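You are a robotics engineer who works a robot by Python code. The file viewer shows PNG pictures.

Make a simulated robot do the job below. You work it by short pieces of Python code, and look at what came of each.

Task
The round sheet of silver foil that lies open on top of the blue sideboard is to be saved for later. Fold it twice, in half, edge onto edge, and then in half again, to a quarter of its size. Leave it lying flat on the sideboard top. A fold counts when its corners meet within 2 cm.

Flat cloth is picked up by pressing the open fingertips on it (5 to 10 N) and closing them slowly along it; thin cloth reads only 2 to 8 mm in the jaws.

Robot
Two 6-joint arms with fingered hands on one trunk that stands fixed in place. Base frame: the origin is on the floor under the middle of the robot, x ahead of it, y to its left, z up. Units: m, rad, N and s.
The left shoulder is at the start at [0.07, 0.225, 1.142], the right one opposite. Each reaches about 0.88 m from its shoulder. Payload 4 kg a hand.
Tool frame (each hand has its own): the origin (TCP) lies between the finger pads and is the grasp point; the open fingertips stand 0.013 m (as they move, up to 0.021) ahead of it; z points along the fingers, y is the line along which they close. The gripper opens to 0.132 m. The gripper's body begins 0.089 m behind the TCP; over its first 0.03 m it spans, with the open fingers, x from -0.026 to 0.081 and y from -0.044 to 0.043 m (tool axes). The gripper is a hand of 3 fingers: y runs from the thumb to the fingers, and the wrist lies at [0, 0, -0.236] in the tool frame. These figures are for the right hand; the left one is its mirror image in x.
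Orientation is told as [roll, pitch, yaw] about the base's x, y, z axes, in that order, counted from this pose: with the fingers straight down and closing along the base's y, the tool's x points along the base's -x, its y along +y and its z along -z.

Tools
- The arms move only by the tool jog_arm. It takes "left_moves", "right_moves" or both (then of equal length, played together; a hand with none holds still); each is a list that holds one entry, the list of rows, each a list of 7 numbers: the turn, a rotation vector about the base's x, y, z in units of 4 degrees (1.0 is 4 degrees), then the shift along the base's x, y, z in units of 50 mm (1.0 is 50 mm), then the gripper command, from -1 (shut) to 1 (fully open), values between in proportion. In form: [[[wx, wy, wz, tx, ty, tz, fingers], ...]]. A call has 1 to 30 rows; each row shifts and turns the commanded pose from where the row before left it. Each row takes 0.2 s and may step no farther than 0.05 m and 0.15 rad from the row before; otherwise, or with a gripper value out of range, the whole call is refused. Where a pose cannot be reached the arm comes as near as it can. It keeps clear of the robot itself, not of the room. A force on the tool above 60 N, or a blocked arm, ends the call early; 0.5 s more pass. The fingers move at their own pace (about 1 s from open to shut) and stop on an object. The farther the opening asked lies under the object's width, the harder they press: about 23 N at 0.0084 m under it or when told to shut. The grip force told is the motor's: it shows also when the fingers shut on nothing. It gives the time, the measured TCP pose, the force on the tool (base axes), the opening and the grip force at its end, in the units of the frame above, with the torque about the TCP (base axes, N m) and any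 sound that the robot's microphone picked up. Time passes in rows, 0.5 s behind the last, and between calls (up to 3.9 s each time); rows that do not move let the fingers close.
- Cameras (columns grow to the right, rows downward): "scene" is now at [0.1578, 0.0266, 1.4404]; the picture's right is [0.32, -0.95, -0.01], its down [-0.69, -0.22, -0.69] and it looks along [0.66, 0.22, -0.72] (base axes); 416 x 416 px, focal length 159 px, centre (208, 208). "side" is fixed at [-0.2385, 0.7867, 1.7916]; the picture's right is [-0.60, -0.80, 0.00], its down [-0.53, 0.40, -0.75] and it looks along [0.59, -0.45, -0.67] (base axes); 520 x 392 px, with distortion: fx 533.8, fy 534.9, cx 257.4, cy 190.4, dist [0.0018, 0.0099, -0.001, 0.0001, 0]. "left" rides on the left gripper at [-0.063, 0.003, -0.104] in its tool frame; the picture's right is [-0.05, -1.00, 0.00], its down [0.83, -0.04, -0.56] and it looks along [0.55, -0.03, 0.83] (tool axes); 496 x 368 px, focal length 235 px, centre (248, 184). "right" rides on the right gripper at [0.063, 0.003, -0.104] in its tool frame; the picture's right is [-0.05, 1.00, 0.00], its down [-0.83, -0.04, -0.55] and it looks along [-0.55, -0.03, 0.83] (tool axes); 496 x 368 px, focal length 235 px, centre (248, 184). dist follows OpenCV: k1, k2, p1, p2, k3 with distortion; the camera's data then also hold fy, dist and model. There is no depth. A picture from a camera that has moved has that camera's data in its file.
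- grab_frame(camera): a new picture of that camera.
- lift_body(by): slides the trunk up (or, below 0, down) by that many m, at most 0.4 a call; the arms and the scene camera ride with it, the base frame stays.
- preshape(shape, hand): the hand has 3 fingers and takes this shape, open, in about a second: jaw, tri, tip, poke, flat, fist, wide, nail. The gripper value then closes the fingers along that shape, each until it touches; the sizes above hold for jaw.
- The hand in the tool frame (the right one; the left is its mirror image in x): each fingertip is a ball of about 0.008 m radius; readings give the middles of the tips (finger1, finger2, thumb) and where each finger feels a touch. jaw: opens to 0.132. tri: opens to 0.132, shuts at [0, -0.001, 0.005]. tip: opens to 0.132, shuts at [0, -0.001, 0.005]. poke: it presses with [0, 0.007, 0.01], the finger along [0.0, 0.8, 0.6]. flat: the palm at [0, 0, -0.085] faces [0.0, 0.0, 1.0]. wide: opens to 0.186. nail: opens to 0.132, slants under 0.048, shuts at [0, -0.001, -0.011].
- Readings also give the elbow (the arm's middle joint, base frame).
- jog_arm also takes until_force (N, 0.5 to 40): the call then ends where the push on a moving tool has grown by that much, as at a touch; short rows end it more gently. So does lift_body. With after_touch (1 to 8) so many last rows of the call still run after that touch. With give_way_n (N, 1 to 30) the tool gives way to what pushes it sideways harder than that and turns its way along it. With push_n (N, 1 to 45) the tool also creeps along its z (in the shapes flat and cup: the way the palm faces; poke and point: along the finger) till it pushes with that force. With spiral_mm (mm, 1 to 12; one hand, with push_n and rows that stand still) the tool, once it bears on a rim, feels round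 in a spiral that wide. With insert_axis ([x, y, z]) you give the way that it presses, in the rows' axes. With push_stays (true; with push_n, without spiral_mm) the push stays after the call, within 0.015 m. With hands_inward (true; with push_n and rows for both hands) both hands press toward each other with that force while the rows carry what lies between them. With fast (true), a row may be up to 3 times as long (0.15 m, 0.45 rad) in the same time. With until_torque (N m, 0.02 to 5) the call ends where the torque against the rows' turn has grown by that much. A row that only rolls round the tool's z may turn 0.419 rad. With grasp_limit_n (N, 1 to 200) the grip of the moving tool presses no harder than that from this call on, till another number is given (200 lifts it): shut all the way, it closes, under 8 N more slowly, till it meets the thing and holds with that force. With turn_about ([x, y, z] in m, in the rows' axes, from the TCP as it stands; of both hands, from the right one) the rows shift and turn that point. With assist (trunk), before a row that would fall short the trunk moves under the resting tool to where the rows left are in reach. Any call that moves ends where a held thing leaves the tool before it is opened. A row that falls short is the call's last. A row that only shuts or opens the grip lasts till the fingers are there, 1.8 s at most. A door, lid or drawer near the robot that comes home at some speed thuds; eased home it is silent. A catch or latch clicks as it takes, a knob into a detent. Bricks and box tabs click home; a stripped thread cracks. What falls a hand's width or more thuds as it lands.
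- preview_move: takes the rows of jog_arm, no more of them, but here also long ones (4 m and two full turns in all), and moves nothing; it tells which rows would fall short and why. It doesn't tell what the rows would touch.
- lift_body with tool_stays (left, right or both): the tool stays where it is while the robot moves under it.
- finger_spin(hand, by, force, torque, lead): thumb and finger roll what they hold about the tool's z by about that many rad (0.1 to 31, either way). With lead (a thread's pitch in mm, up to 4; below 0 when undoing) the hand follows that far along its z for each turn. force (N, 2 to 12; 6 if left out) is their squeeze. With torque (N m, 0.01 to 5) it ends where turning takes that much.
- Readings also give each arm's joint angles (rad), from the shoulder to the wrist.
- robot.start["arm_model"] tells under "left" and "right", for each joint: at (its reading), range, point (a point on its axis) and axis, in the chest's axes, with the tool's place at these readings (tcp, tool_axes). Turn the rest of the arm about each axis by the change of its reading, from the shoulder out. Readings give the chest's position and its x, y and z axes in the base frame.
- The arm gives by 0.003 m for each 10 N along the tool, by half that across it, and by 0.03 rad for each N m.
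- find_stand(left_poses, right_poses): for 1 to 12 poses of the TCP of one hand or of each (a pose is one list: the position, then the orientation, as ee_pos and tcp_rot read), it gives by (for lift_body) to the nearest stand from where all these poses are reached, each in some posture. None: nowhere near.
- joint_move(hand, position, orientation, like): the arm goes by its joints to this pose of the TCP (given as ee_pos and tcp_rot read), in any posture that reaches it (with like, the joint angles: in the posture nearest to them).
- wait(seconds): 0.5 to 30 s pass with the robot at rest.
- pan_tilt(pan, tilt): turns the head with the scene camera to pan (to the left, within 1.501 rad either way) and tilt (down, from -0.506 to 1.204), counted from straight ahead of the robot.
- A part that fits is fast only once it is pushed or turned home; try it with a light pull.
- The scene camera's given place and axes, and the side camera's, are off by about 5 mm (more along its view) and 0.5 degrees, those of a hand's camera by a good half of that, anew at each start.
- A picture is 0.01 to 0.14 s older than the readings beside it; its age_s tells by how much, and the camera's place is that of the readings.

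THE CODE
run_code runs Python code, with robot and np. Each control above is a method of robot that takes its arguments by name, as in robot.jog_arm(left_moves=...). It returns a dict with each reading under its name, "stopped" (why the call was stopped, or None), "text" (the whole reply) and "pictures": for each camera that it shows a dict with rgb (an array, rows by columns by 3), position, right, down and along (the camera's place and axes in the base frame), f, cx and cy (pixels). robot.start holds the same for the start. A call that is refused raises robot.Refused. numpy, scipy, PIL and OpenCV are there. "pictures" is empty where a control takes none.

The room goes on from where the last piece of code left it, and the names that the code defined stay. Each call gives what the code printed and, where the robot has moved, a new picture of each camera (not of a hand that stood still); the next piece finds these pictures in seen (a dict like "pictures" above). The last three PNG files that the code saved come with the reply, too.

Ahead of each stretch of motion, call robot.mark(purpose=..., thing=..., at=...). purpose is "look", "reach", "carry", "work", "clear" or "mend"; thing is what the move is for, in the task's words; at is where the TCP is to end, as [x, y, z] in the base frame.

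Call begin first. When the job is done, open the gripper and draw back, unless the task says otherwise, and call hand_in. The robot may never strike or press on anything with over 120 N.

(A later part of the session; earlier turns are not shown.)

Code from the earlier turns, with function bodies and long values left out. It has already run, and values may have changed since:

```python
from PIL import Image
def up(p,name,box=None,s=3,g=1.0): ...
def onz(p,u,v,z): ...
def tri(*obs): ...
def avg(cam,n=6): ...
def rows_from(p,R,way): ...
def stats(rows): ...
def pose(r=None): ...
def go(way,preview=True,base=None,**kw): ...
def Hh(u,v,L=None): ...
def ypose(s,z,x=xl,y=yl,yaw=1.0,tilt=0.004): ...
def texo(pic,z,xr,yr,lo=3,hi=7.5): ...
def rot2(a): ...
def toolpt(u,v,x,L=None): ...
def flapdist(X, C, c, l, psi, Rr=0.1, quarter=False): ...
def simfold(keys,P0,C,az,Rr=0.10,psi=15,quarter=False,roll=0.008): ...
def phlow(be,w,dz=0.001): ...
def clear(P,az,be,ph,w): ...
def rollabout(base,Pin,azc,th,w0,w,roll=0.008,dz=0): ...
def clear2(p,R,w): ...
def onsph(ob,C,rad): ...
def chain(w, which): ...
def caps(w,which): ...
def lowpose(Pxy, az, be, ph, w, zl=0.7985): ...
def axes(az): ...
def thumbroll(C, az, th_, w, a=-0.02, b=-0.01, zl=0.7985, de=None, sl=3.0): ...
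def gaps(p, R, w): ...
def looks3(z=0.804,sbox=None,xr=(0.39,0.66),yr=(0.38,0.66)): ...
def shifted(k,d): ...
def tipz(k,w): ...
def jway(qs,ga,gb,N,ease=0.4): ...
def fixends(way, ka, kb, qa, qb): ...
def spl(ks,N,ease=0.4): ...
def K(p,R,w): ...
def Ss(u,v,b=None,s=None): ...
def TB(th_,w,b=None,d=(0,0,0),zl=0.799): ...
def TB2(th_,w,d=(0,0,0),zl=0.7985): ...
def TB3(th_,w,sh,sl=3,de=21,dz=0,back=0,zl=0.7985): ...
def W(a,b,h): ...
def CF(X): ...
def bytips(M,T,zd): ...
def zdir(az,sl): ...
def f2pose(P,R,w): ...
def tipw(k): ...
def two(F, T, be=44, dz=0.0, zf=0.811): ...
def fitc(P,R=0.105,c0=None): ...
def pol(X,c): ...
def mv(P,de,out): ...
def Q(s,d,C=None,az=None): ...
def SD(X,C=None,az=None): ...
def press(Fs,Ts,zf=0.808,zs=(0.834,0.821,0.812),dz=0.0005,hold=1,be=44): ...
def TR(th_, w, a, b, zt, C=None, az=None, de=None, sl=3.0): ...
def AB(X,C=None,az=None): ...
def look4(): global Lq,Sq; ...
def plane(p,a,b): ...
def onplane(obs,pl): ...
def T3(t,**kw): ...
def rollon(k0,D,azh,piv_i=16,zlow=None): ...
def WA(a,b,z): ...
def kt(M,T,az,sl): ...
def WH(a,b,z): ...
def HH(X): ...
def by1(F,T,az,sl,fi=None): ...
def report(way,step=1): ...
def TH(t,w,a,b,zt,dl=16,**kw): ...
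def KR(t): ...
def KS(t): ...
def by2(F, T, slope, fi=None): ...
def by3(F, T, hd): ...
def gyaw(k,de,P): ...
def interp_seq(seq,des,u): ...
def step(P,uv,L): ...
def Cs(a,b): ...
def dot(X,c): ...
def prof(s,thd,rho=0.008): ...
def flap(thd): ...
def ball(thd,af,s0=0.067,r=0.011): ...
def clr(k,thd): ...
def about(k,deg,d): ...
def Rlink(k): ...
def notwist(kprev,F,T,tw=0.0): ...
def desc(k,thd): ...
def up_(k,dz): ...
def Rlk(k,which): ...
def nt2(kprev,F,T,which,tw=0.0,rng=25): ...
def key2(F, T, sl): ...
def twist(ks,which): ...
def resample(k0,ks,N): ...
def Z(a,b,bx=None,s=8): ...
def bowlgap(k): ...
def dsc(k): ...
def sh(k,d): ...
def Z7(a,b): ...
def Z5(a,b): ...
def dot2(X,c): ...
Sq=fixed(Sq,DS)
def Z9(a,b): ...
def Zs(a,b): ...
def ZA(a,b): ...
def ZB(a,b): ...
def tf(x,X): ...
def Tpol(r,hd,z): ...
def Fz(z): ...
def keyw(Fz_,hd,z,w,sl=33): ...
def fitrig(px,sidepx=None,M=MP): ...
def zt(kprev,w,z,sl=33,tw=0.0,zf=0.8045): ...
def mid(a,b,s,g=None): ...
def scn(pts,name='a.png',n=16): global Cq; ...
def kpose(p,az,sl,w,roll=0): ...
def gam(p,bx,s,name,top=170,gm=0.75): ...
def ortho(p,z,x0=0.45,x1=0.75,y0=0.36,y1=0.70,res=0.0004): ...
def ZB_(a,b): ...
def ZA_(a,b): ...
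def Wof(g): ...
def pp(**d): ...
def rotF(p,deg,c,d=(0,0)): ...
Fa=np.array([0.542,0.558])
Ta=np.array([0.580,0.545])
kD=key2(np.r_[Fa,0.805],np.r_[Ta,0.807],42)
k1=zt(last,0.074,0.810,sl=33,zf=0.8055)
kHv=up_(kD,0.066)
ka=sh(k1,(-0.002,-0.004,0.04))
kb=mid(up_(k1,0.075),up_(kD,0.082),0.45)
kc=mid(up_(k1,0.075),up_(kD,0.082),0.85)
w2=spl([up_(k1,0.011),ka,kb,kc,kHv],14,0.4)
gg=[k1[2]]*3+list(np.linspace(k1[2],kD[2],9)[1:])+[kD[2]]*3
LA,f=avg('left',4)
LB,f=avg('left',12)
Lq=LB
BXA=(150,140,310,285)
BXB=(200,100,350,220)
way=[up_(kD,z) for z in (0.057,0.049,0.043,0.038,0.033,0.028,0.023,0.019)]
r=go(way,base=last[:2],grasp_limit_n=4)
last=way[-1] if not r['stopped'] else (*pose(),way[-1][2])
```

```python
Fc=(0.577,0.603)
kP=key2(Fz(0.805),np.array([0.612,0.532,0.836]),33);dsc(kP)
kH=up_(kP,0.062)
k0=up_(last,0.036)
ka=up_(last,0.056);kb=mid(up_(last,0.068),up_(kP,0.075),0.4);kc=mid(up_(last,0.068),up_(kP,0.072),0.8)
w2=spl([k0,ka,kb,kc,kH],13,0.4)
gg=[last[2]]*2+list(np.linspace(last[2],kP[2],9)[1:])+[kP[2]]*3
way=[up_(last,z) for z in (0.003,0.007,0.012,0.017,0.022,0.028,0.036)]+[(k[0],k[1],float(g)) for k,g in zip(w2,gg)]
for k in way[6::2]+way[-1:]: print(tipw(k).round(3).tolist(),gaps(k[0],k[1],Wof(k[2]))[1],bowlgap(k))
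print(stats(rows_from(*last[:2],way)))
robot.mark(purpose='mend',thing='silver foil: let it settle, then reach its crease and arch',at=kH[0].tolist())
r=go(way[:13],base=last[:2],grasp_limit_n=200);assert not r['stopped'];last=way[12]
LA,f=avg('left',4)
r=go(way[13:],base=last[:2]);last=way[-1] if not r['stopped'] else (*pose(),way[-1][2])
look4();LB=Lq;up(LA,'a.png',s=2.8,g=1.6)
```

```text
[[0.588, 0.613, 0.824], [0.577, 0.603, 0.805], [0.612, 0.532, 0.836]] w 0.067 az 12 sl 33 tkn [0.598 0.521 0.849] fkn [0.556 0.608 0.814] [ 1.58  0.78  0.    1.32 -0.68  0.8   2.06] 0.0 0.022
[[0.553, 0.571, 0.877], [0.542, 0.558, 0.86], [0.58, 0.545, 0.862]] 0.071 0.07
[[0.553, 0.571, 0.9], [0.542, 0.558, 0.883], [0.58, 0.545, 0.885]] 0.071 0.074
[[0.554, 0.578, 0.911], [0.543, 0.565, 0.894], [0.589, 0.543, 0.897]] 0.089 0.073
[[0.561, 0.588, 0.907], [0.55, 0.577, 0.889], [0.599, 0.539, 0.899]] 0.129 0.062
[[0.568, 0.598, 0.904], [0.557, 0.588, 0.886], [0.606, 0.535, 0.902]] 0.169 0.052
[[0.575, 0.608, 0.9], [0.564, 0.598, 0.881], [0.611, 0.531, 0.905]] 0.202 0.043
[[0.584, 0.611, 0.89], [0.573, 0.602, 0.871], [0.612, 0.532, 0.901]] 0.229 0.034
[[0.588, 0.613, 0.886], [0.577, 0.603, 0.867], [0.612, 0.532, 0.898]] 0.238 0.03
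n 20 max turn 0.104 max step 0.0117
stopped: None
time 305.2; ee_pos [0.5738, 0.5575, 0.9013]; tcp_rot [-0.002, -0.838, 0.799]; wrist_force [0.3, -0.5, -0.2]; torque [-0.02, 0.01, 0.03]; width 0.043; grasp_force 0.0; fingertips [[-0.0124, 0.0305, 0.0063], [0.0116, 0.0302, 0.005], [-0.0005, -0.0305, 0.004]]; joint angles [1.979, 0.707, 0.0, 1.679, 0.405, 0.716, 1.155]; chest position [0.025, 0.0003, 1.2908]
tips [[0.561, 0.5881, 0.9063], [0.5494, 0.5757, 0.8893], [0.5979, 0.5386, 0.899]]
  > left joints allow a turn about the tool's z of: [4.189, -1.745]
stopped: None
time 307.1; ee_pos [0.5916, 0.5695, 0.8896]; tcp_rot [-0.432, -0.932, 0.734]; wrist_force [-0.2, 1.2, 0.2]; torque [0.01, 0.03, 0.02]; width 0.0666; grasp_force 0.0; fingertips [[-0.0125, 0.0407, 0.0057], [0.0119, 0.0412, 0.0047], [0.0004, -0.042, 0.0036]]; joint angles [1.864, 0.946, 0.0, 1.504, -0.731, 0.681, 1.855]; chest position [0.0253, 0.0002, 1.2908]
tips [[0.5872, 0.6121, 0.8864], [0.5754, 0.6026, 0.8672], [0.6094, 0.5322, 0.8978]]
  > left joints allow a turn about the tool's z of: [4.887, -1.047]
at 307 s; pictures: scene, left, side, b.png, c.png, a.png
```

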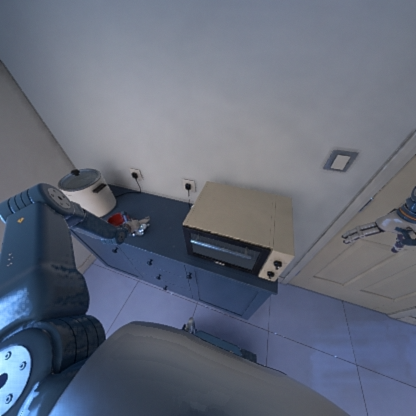

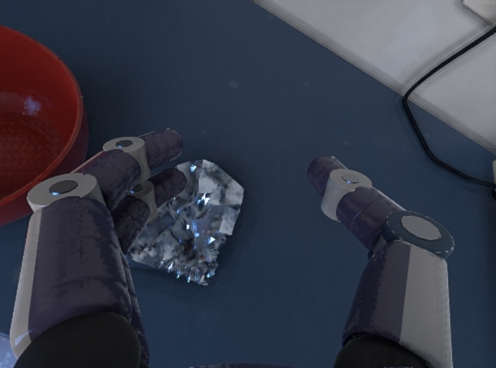

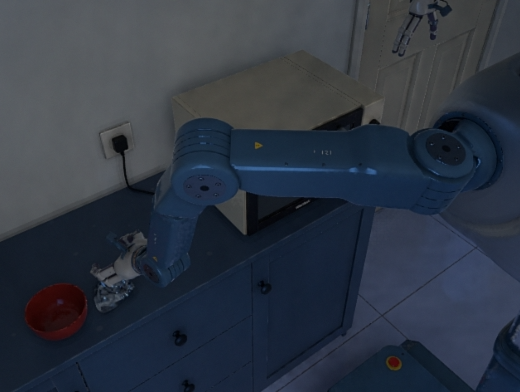

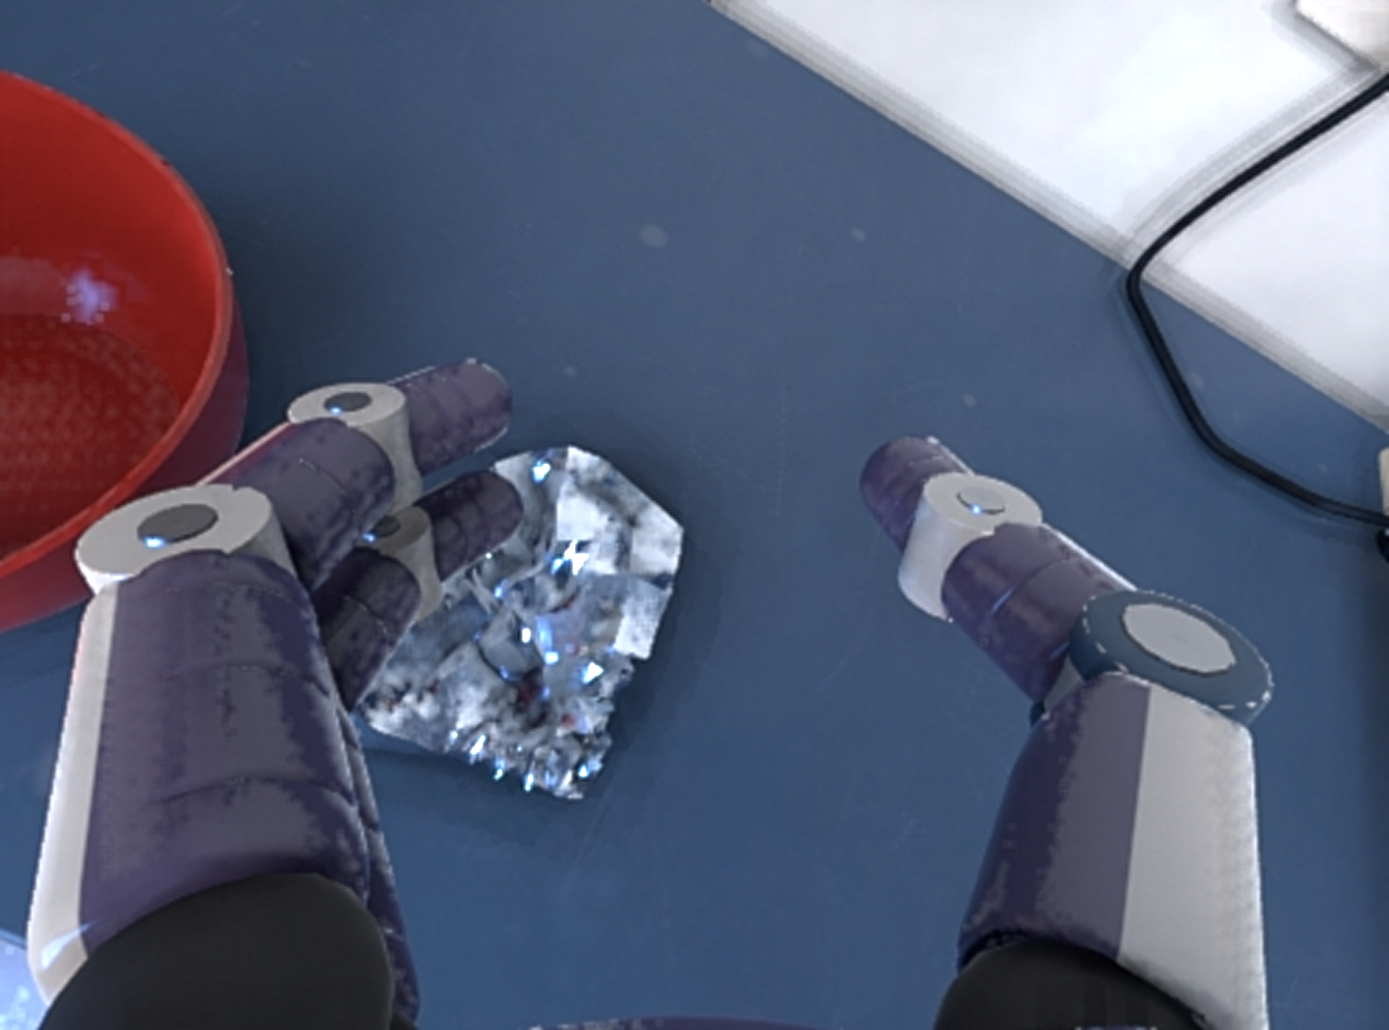

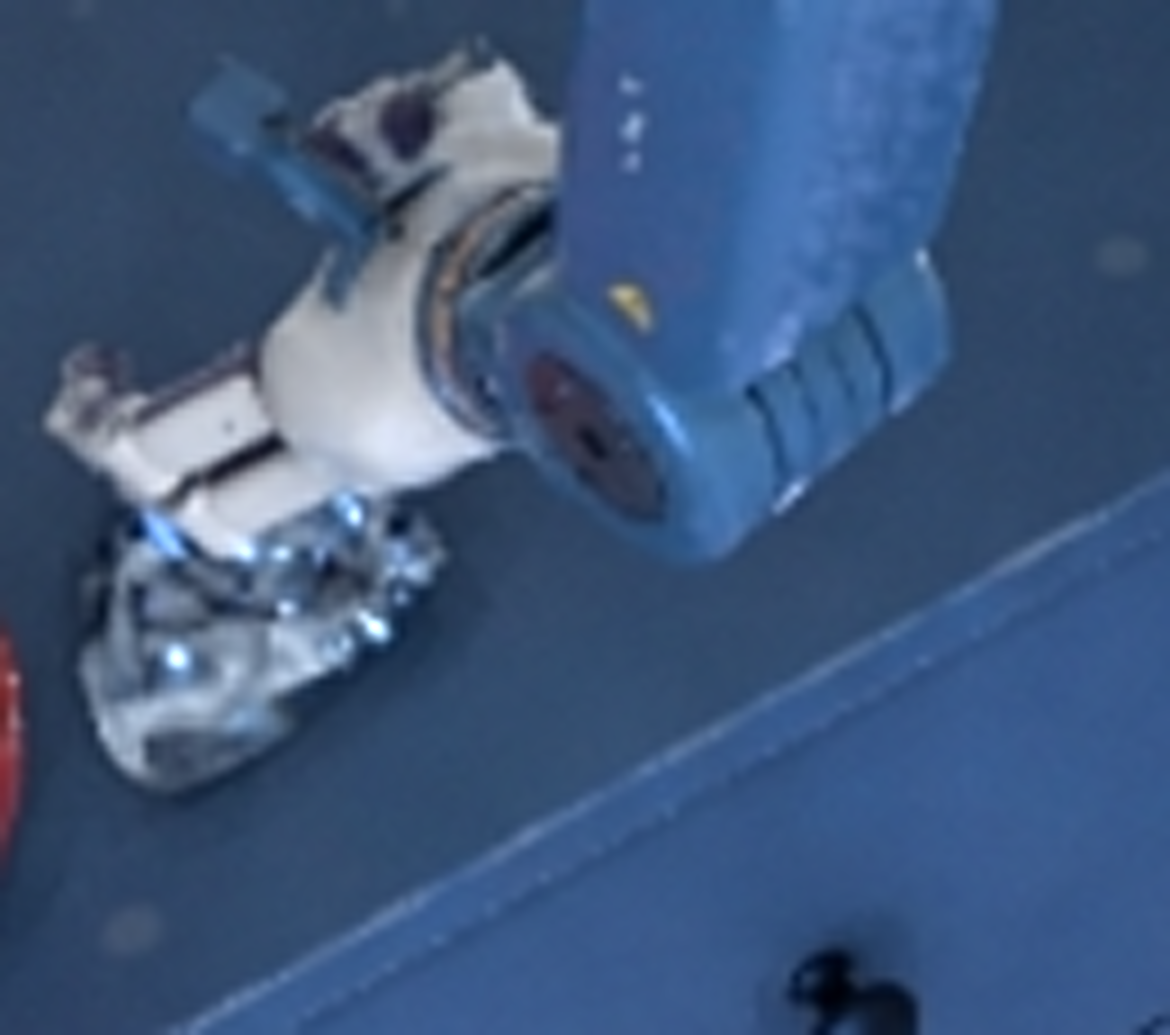

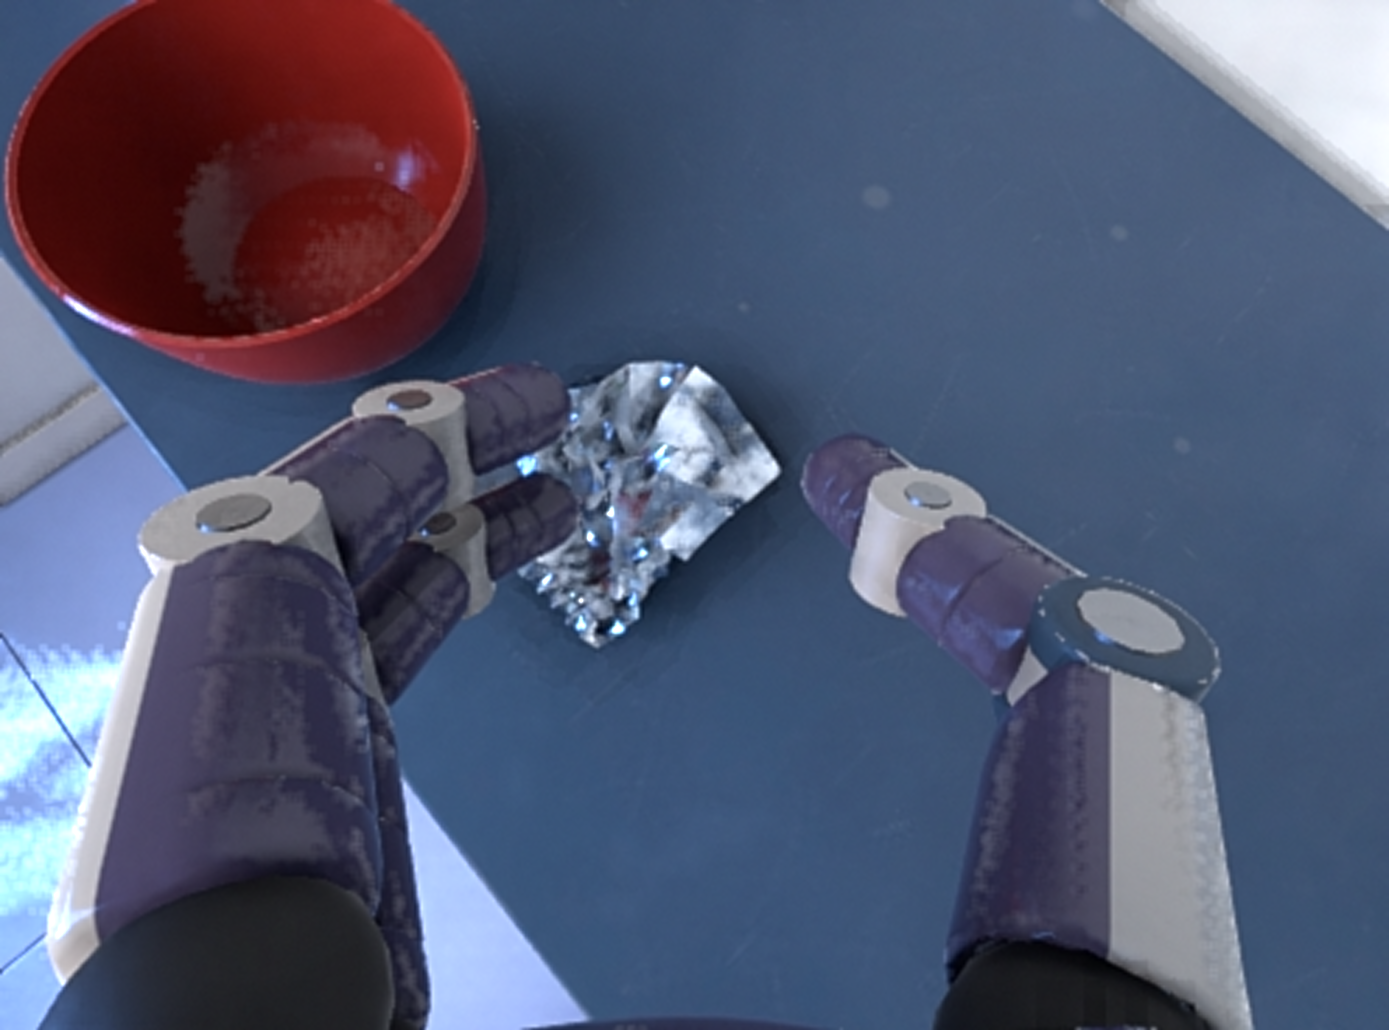

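```python
LB,f=avg('left',12);Lq=LB
BXA=(170,120,290,240);BXB=(115,150,255,295)
gam(LA,BXA,9,'a.png');gam(LB,BXB,8,'b.png')
for n,a,b in [('E',(782,470),(685,530)),('P',(694,365),(570,446)),('Q',(629,362),(493,467)),('H',(685,561),(648,658)),('A',(598,648),(581,799)),('G',(742,503),(671,586))]:
    X,e=tri(Hh(*a,LA),Hh(*b,LB));print(n,X.round(4),np.round(e,4))
Image.fromarray(ortho(Sq,0.81,x0=0.47,x1=0.67,y0=0.5,y1=0.70,res=0.00025)).save('c.png')
```

```text
E [0.6173 0.5582 0.8175] [0.0006 0.0006]
P [0.6133 0.5973 0.8378] [0.0008 0.0008]
Q [0.5996 0.6117 0.835 ] [0.0003 0.0003]
H [0.572  0.5548 0.8372] [0.0015 0.0015]
A [0.5381 0.5538 0.8251] [0.0013 0.0013]
G [0.5959 0.5567 0.8294] [0.0003 0.0003]
at 307 s; pictures: a.png, b.png, c.png
```

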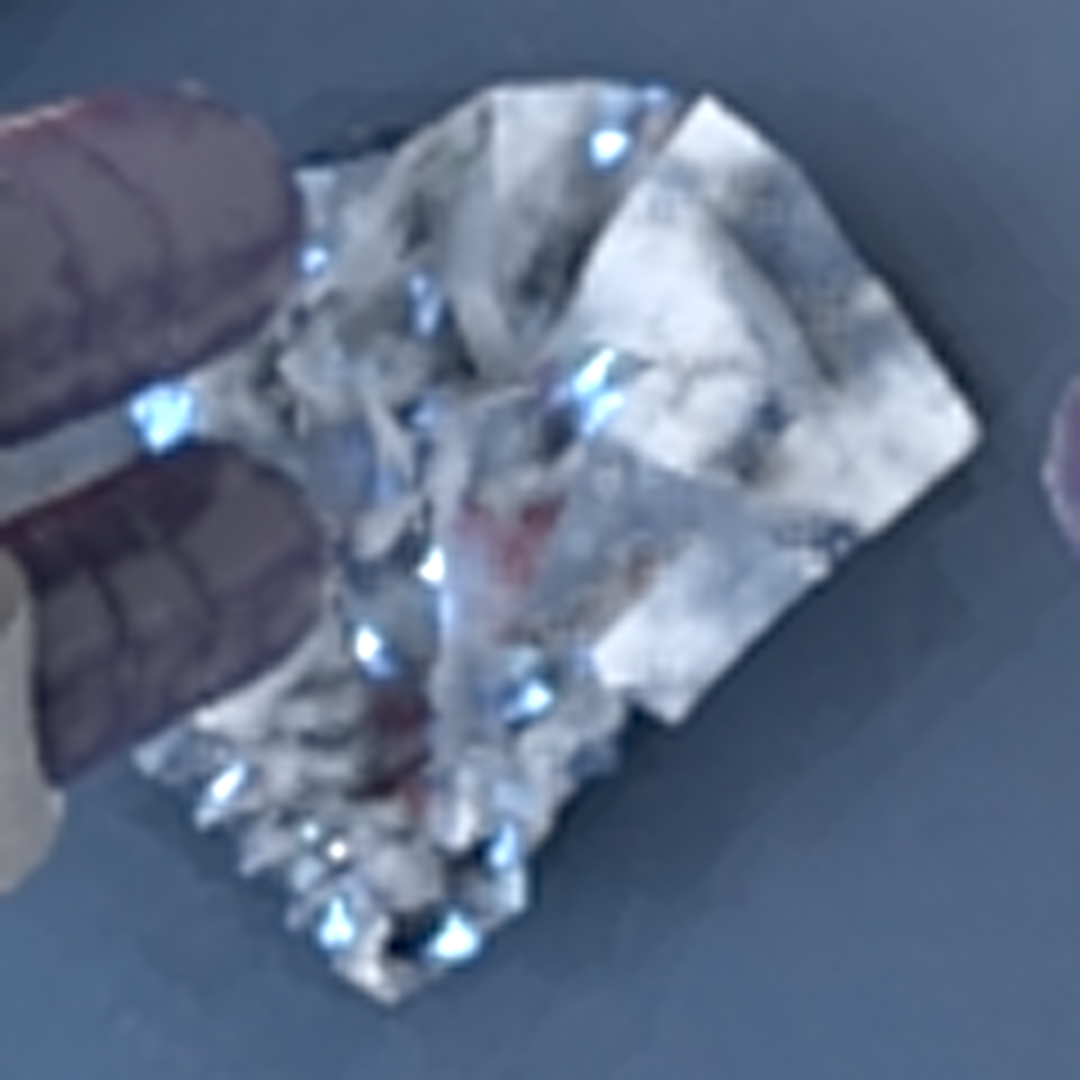

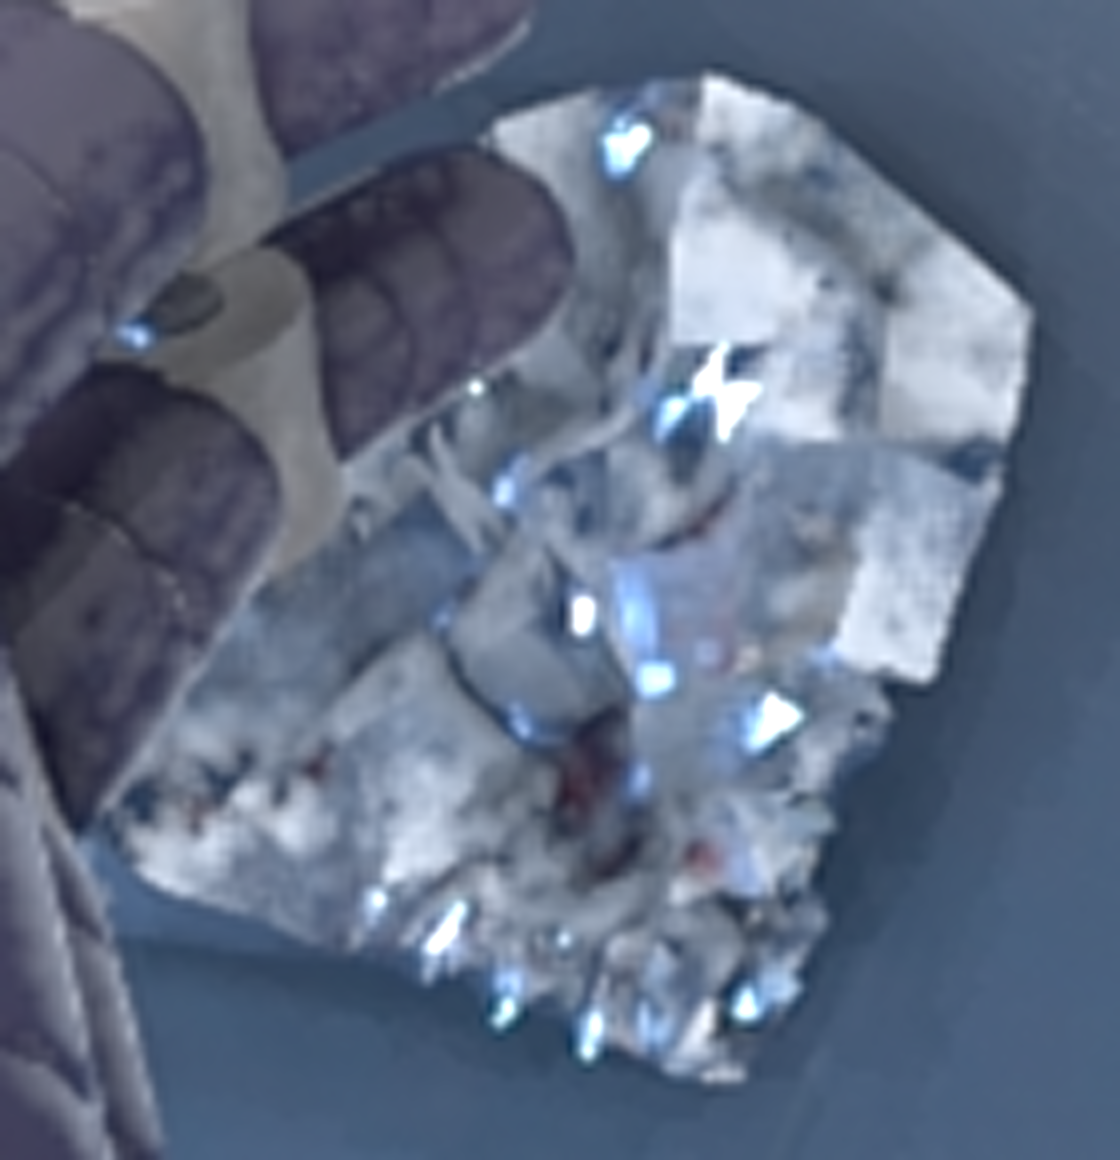

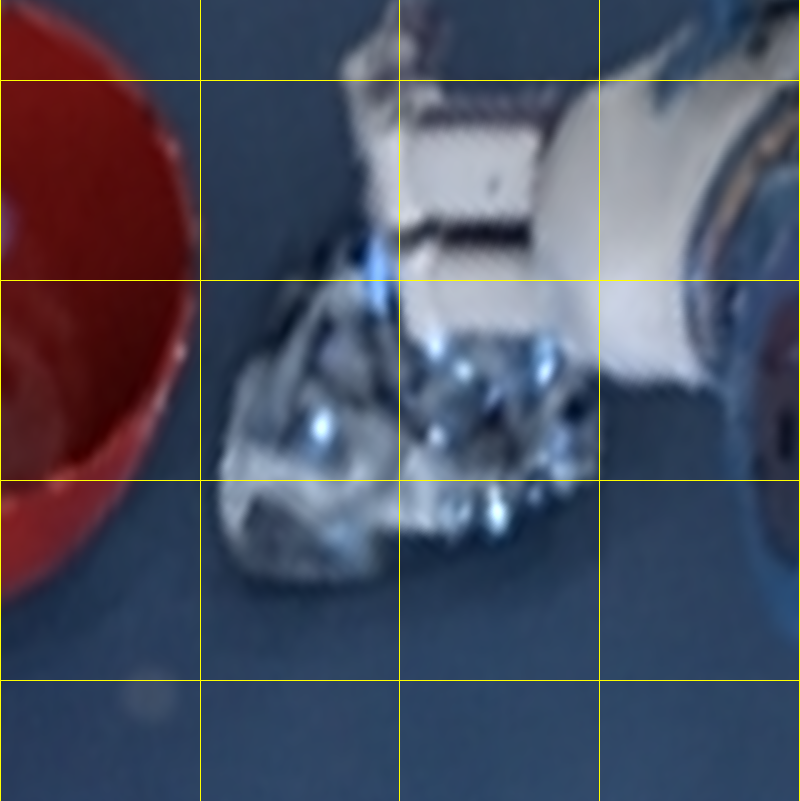

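```python
def ZA_(a,b): return (LA,(a+.5)/9+BXA[0]-.5,(b+.5)/9+BXA[1]-.5)
def ZB_(a,b): return (LB,(a+.5)/8+BXB[0]-.5,(b+.5)/8+BXB[1]-.5)
for n,a,b in [('trough',(830,385),(885,288)),('rimkink',(792,165),(800,108)),('K',(880,288),(925,225)),('valley',(668,95),(690,85)),('wtop',(700,205),(715,180)),('dark',(770,420),(855,375)),('Pin',(560,335),(668,345)),('hood',(600,440),(750,445)),('G',(850,540),(1005,450)),('cr',(135,765),(350,950))]:
    X,e=tri(ZA_(*a),ZB_(*b));d=X[:2]-[0.538,0.554];print(n,X.round(4),np.round(e[0],4),round(np.hypot(*d),3),round(np.degrees(np.arctan2(d[1],d[0]))))
for F in [(0.553,0.610),(0.550,0.603),(0.553,0.617)]:
  for z in (0.847,0.838):
    for sl in (33,45):
        k=key2(np.r_[F,0.805],np.array([0.606,0.575,z]),sl);dsc(k)
```

```text
trough [0.6103 0.5729 0.8177] 0.0021 0.075 15
rimkink [0.6181 0.5889 0.8304] 0.0013 0.087 24
K [0.615  0.5735 0.8294] 0.0001 0.079 14
valley [0.6093 0.5978 0.8421] 0.0008 0.084 32
wtop [0.6101 0.5932 0.8246] 0.0009 0.082 29
dark [0.6006 0.5725 0.8212] 0.0004 0.065 16
Pin [0.5879 0.5882 0.8377] 0.0012 0.061 34
hood [0.5837 0.5781 0.8376] 0.0008 0.052 28
G [0.5957 0.5571 0.833 ] 0.0011 0.058 3
cr [0.5345 0.5872 0.8209] 0.0016 0.033 96
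[[0.556, 0.627, 0.822], [0.553, 0.61, 0.805], [0.606, 0.575, 0.847]] w 0.058 az 32 sl 33 tkn [0.6   0.561 0.862] fkn [0.53  0.608 0.81 ] [ 1.63  0.72  0.    1.42 -0.16  0.82  2.13] 0.0 0.013
[[0.561, 0.629, 0.818], [0.553, 0.61, 0.805], [0.606, 0.575, 0.847]] w 0.058 az 17 sl 45 tkn [0.6   0.565 0.865] fkn [0.531 0.613 0.813] [ 1.73  0.86  0.    1.33 -0.74  0.46  2.49] 0.0 0.007
[[0.557, 0.625, 0.824], [0.553, 0.61, 0.805], [0.606, 0.575, 0.838]] w 0.054 az 38 sl 33 tkn [0.602 0.559 0.852] fkn [0.53  0.608 0.811] [1.61 0.66 0.   1.41 0.01 0.82 1.96] 0.0 0.015
[[0.561, 0.627, 0.82], [0.553, 0.61, 0.805], [0.606, 0.575, 0.838]] w 0.054 az 27 sl 45 tkn [0.602 0.562 0.855] fkn [0.531 0.612 0.814] [ 1.72  0.79  0.    1.37 -0.35  0.48  2.11] 0.0 0.01
[[0.551, 0.62, 0.822], [0.55, 0.603, 0.805], [0.606, 0.575, 0.847]] w 0.057 az 39 sl 33 tkn [0.602 0.56  0.862] fkn [0.527 0.599 0.81 ] [1.63 0.66 0.   1.44 0.04 0.83 2.09] 0.0 0.02
[[0.555, 0.623, 0.818], [0.55, 0.603, 0.805], [0.606, 0.575, 0.847]] w 0.057 az 23 sl 45 tkn [0.601 0.564 0.865] fkn [0.528 0.604 0.813] [ 1.74  0.83  0.    1.38 -0.47  0.48  2.34] 0.0 0.016
[[0.552, 0.618, 0.823], [0.55, 0.603, 0.805], [0.606, 0.575, 0.838]] w 0.053 az 45 sl 33 tkn [0.604 0.558 0.852] fkn [0.528 0.598 0.811] [1.61 0.6  0.   1.42 0.21 0.83 1.92] 0.0 0.022
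[[0.556, 0.621, 0.82], [0.55, 0.603, 0.805], [0.606, 0.575, 0.838]] w 0.053 az 33 sl 45 tkn [0.603 0.562 0.855] fkn [0.528 0.602 0.814] [ 1.73  0.75  0.    1.4  -0.11  0.51  2.01] 0.0 0.019
[[0.557, 0.633, 0.822], [0.553, 0.617, 0.805], [0.606, 0.575, 0.847]] w 0.062 az 29 sl 33 tkn [0.598 0.561 0.862] fkn [0.53  0.616 0.811] [ 1.62  0.75  0.    1.4  -0.27  0.8   2.13] 0.0 0.007
[[0.562, 0.635, 0.818], [0.553, 0.617, 0.805], [0.606, 0.575, 0.847]] w 0.062 az 15 sl 45 tkn [0.599 0.565 0.865] fkn [0.532 0.621 0.815] [ 1.72  0.87  0.    1.3  -0.85  0.46  2.52] 0.0 0.0
[[0.558, 0.631, 0.824], [0.553, 0.617, 0.805], [0.606, 0.575, 0.838]] w 0.057 az 34 sl 33 tkn [0.6   0.559 0.852] fkn [0.53  0.616 0.812] [ 1.61  0.7   0.    1.4  -0.11  0.81  1.96] 0.0 0.009
[[0.562, 0.633, 0.82], [0.553, 0.617, 0.805], [0.606, 0.575, 0.838]] w 0.057 az 24 sl 45 tkn [0.601 0.562 0.855] fkn [0.532 0.62  0.815] [ 1.72  0.81  0.    1.35 -0.48  0.47  2.15] 0.0 0.003
at 307 s; pictures: none, as the robot has not moved
```

```python
Fc=(0.552,0.608)
kP=key2(Fz(0.805),np.array([0.6085,0.569,0.838]),33);dsc(kP)
ka=mid(up_(last,0.0),up_(kP,0.058),0.6);ka=(ka[0],ka[1],kP[2])
w2=spl([last,ka,up_(kP,0.04),up_(kP,0.02)],10,0.3)
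gg=[last[2]]+[(last[2]+kP[2])/2]+[kP[2]]*8
way=[(k[0],k[1],float(g)) for k,g in zip(w2,gg)]+[up_(kP,z) for z in (0.014,0.009,0.005,0.002,0.0)]
for k in way: print(tipw(k).round(3).tolist(),round(Wof(k[2]),4),bowlgap(k))
assert min(bowlgap(k) for k in way)>0.012
robot.mark(purpose='reach',thing='silver foil: pin beside the crease, thumb at the ridge',at=kP[0].tolist())
r=go(way,base=last[:2],grasp_limit_n=200);last=way[-1] if not r['stopped'] else (*pose(),way[-1][2])
look4();pp(E=(0.6173,0.5582,0.8175),P=(0.6133,0.5973,0.8378),B=(0.626,0.586,0.803),A=(0.5381,0.5538,0.8251),G=(0.5957,0.5571,0.833))
```

```text
[[0.556, 0.622, 0.824], [0.552, 0.608, 0.805], [0.608, 0.569, 0.838]] w 0.058 az 38 sl 33 tkn [0.604 0.553 0.852] fkn [0.53  0.605 0.812] [1.61 0.65 0.   1.42 0.03 0.83 1.93] 0.0 0.018
[[0.585, 0.614, 0.886], [0.574, 0.604, 0.867], [0.612, 0.535, 0.899]] 0.0672 0.029
[[0.582, 0.614, 0.887], [0.572, 0.603, 0.868], [0.612, 0.54, 0.899]] 0.0627 0.029
[[0.579, 0.614, 0.887], [0.57, 0.602, 0.868], [0.611, 0.545, 0.898]] 0.0582 0.028
[[0.575, 0.616, 0.886], [0.566, 0.604, 0.867], [0.61, 0.549, 0.898]] 0.0582 0.027
[[0.569, 0.618, 0.884], [0.562, 0.605, 0.865], [0.61, 0.554, 0.897]] 0.0582 0.025
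[[0.564, 0.62, 0.881], [0.558, 0.606, 0.862], [0.61, 0.56, 0.894]] 0.0582 0.022
[[0.559, 0.621, 0.875], [0.554, 0.607, 0.856], [0.609, 0.565, 0.889]] 0.0582 0.019
[[0.556, 0.622, 0.866], [0.552, 0.608, 0.847], [0.609, 0.569, 0.88]] 0.0582 0.018
[[0.556, 0.623, 0.855], [0.552, 0.608, 0.836], [0.608, 0.569, 0.869]] 0.0582 0.017
[[0.556, 0.622, 0.844], [0.552, 0.608, 0.825], [0.608, 0.569, 0.858]] 0.0582 0.018
[[0.556, 0.622, 0.838], [0.552, 0.608, 0.819], [0.608, 0.569, 0.852]] 0.0582 0.018
[[0.556, 0.622, 0.833], [0.552, 0.608, 0.814], [0.608, 0.569, 0.847]] 0.0582 0.018
[[0.556, 0.622, 0.829], [0.552, 0.608, 0.81], [0.608, 0.569, 0.843]] 0.0582 0.018
[[0.556, 0.622, 0.826], [0.552, 0.608, 0.807], [0.608, 0.569, 0.84]] 0.0582 0.018
[[0.556, 0.622, 0.824], [0.552, 0.608, 0.805], [0.608, 0.569, 0.838]] 0.0582 0.018
stopped: None
time 310.4; ee_pos [0.5775, 0.5884, 0.8314]; tcp_rot [-0.523, -0.901, 1.302]; wrist_force [-0.8, 1.2, 6.5]; torque [0.17, 0.17, -0.01]; width 0.0582; grasp_force 0.1; fingertips [[-0.0125, 0.0368, 0.0056], [0.0121, 0.0363, 0.0055], [-0.0003, -0.0379, 0.0044]]; joint angles [1.611, 0.648, 0.0, 1.417, 0.03, 0.829, 1.927]; chest position [0.0242, -0.0013, 1.2916]
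tips [[0.5564, 0.6212, 0.8268], [0.5526, 0.6061, 0.8077], [0.6082, 0.5678, 0.841]]
  > left_touch: [-, [0.0153, 0.0361, 0.0139], -]
  > left joints allow a turn about the tool's z of: [4.887, -1.047]
{'E': [882.0, 537.0], 'P': [814.0, 359.0], 'B': [803.0, 450.0], 'A': [627.0, 788.0], 'G': [865.0, 572.0]}
at 310 s; pictures: scene, left, side, b.png, c.png
```

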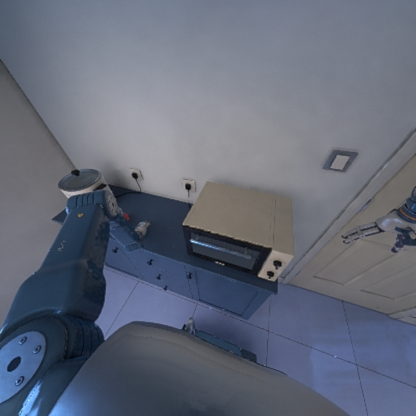

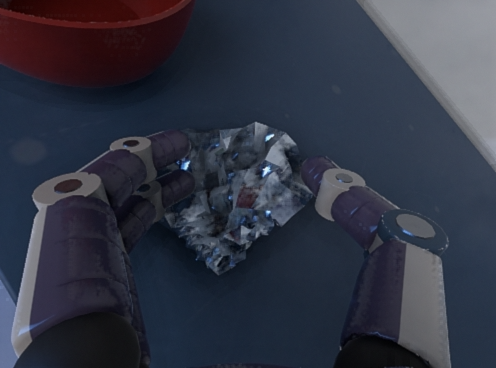

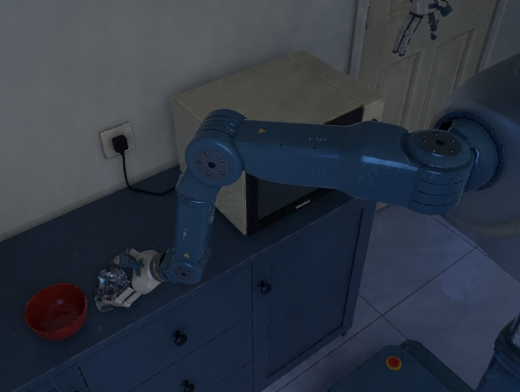

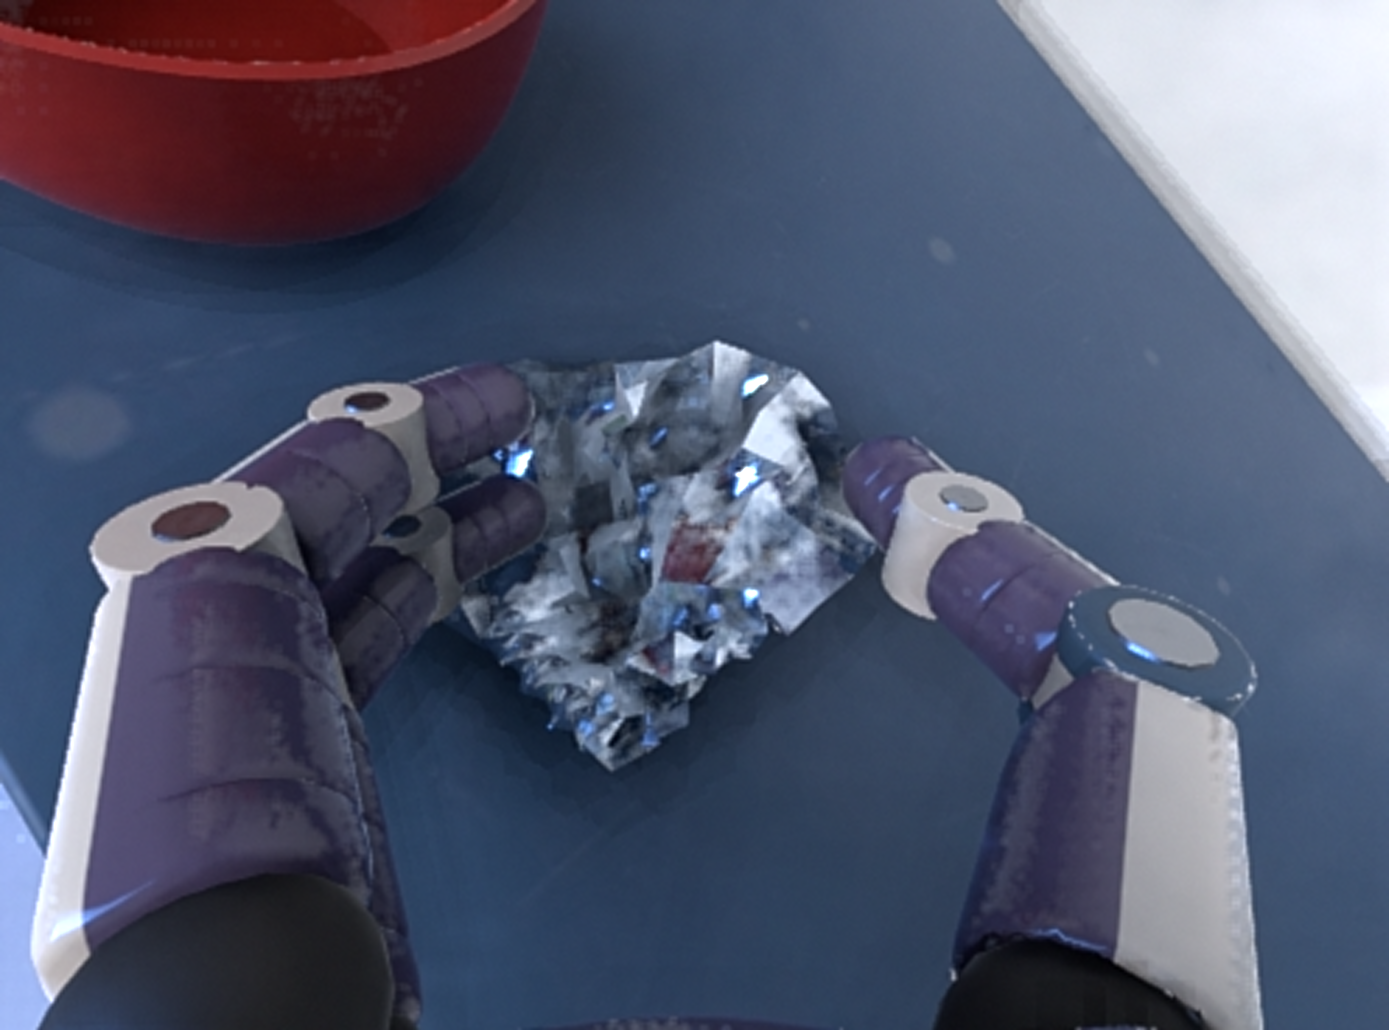

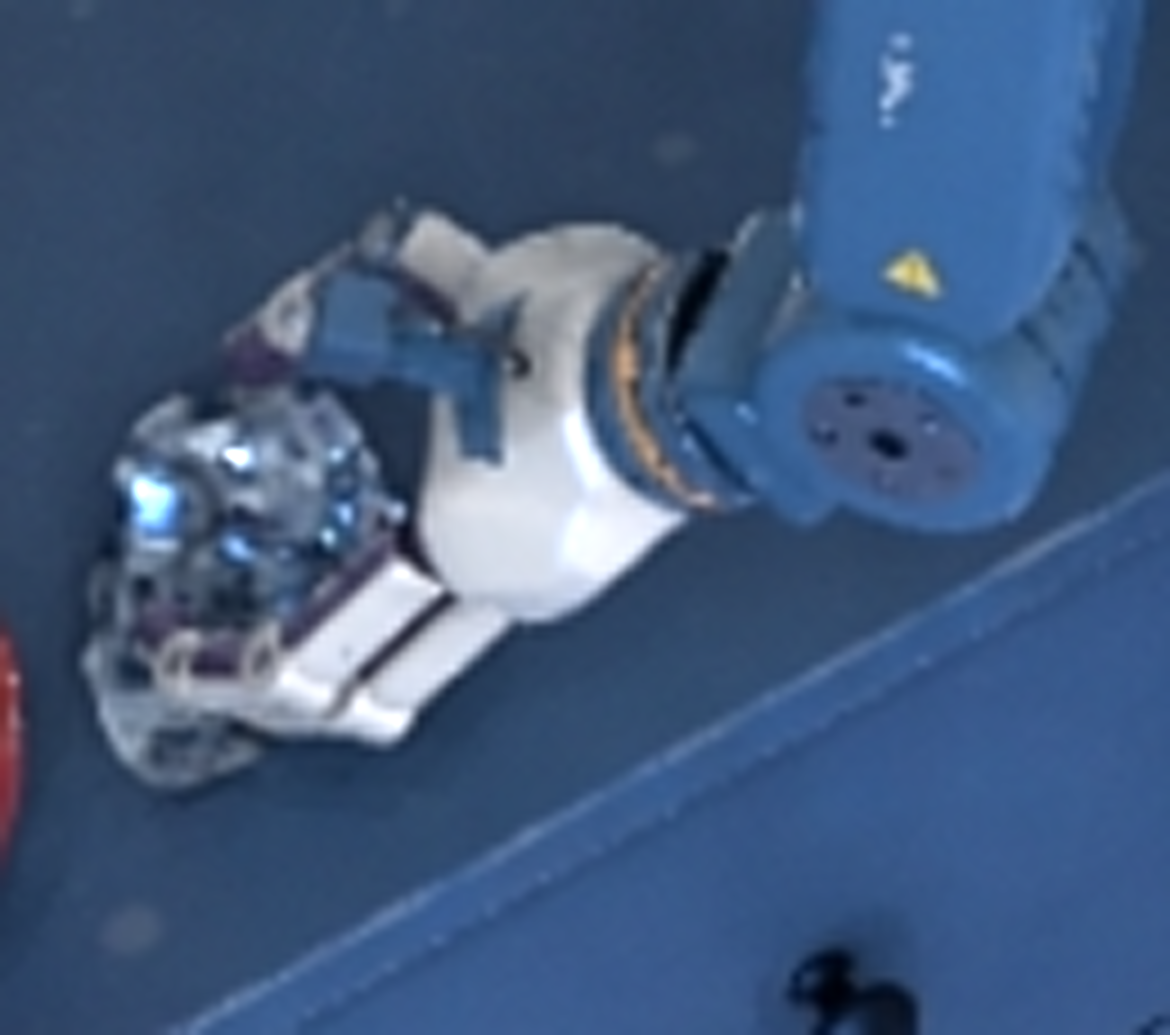

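```python
ks=[last];way=[]
for w,z in [(0.054,0.8355),(0.0498,0.8335),(0.0456,0.8315)]:
    k=zt(ks[-1],w,z,sl=33,zf=0.805);way+=[mid(ks[-1],k,0.5),k];ks.append(k);dsc(k)
robot.mark(purpose='work',thing="silver foil: bring the flap's corner onto the lower corner",at=way[-1][0].tolist())
r=go(way,base=last[:2],grasp_limit_n=4);last=way[-1] if not r['stopped'] else (*pose(),way[-1][2])
look4();pp(E=(0.6173,0.5582,0.8175),P=(0.6133,0.5973,0.8378),B=(0.626,0.586,0.803),A=(0.5381,0.5538,0.8251),G=(0.5957,0.5571,0.833))
```

```text
[[0.556, 0.622, 0.824], [0.552, 0.608, 0.805], [0.606, 0.572, 0.836]] w 0.054 az 40 sl 33 tkn [0.603 0.555 0.849] fkn [0.53  0.605 0.812] [1.61 0.63 0.   1.41 0.08 0.83 1.9 ] 0.0 0.018
[[0.556, 0.622, 0.824], [0.552, 0.608, 0.805], [0.604, 0.575, 0.834]] w 0.05 az 42 sl 33 tkn [0.601 0.558 0.847] fkn [0.53  0.605 0.812] [1.6  0.62 0.   1.41 0.12 0.82 1.87] 0.0 0.018
[[0.556, 0.622, 0.824], [0.552, 0.608, 0.805], [0.602, 0.578, 0.832]] w 0.046 az 43 sl 33 tkn [0.6   0.561 0.844] fkn [0.53  0.605 0.812] [1.6  0.61 0.   1.4  0.17 0.82 1.85] 0.0 0.018
stopped: None
time 312.0; ee_pos [0.5739, 0.5932, 0.8264]; tcp_rot [-0.465, -0.921, 1.308]; wrist_force [-0.2, 0.8, 4.6]; torque [0.07, 0.08, 0.0]; width 0.0413; grasp_force 1.5; fingertips [[-0.0121, 0.0266, 0.0053], [0.0128, 0.0255, 0.0042], [0.0005, -0.0292, 0.0044]]; joint angles [1.595, 0.613, 0.0, 1.403, 0.159, 0.829, 1.861]; chest position [0.0252, -0.0004, 1.2914]
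tips [[0.5586, 0.6186, 0.826], [0.5548, 0.6028, 0.807], [0.599, 0.5786, 0.8315]]
  > left joints allow a turn about the tool's z of: [4.712, -1.047]
{'E': [919.0, 543.0], 'P': [853.0, 356.0], 'B': [841.0, 453.0], 'A': [647.0, 782.0], 'G': [901.0, 574.0]}
at 312 s; pictures: scene, left, side, b.png, c.png
```

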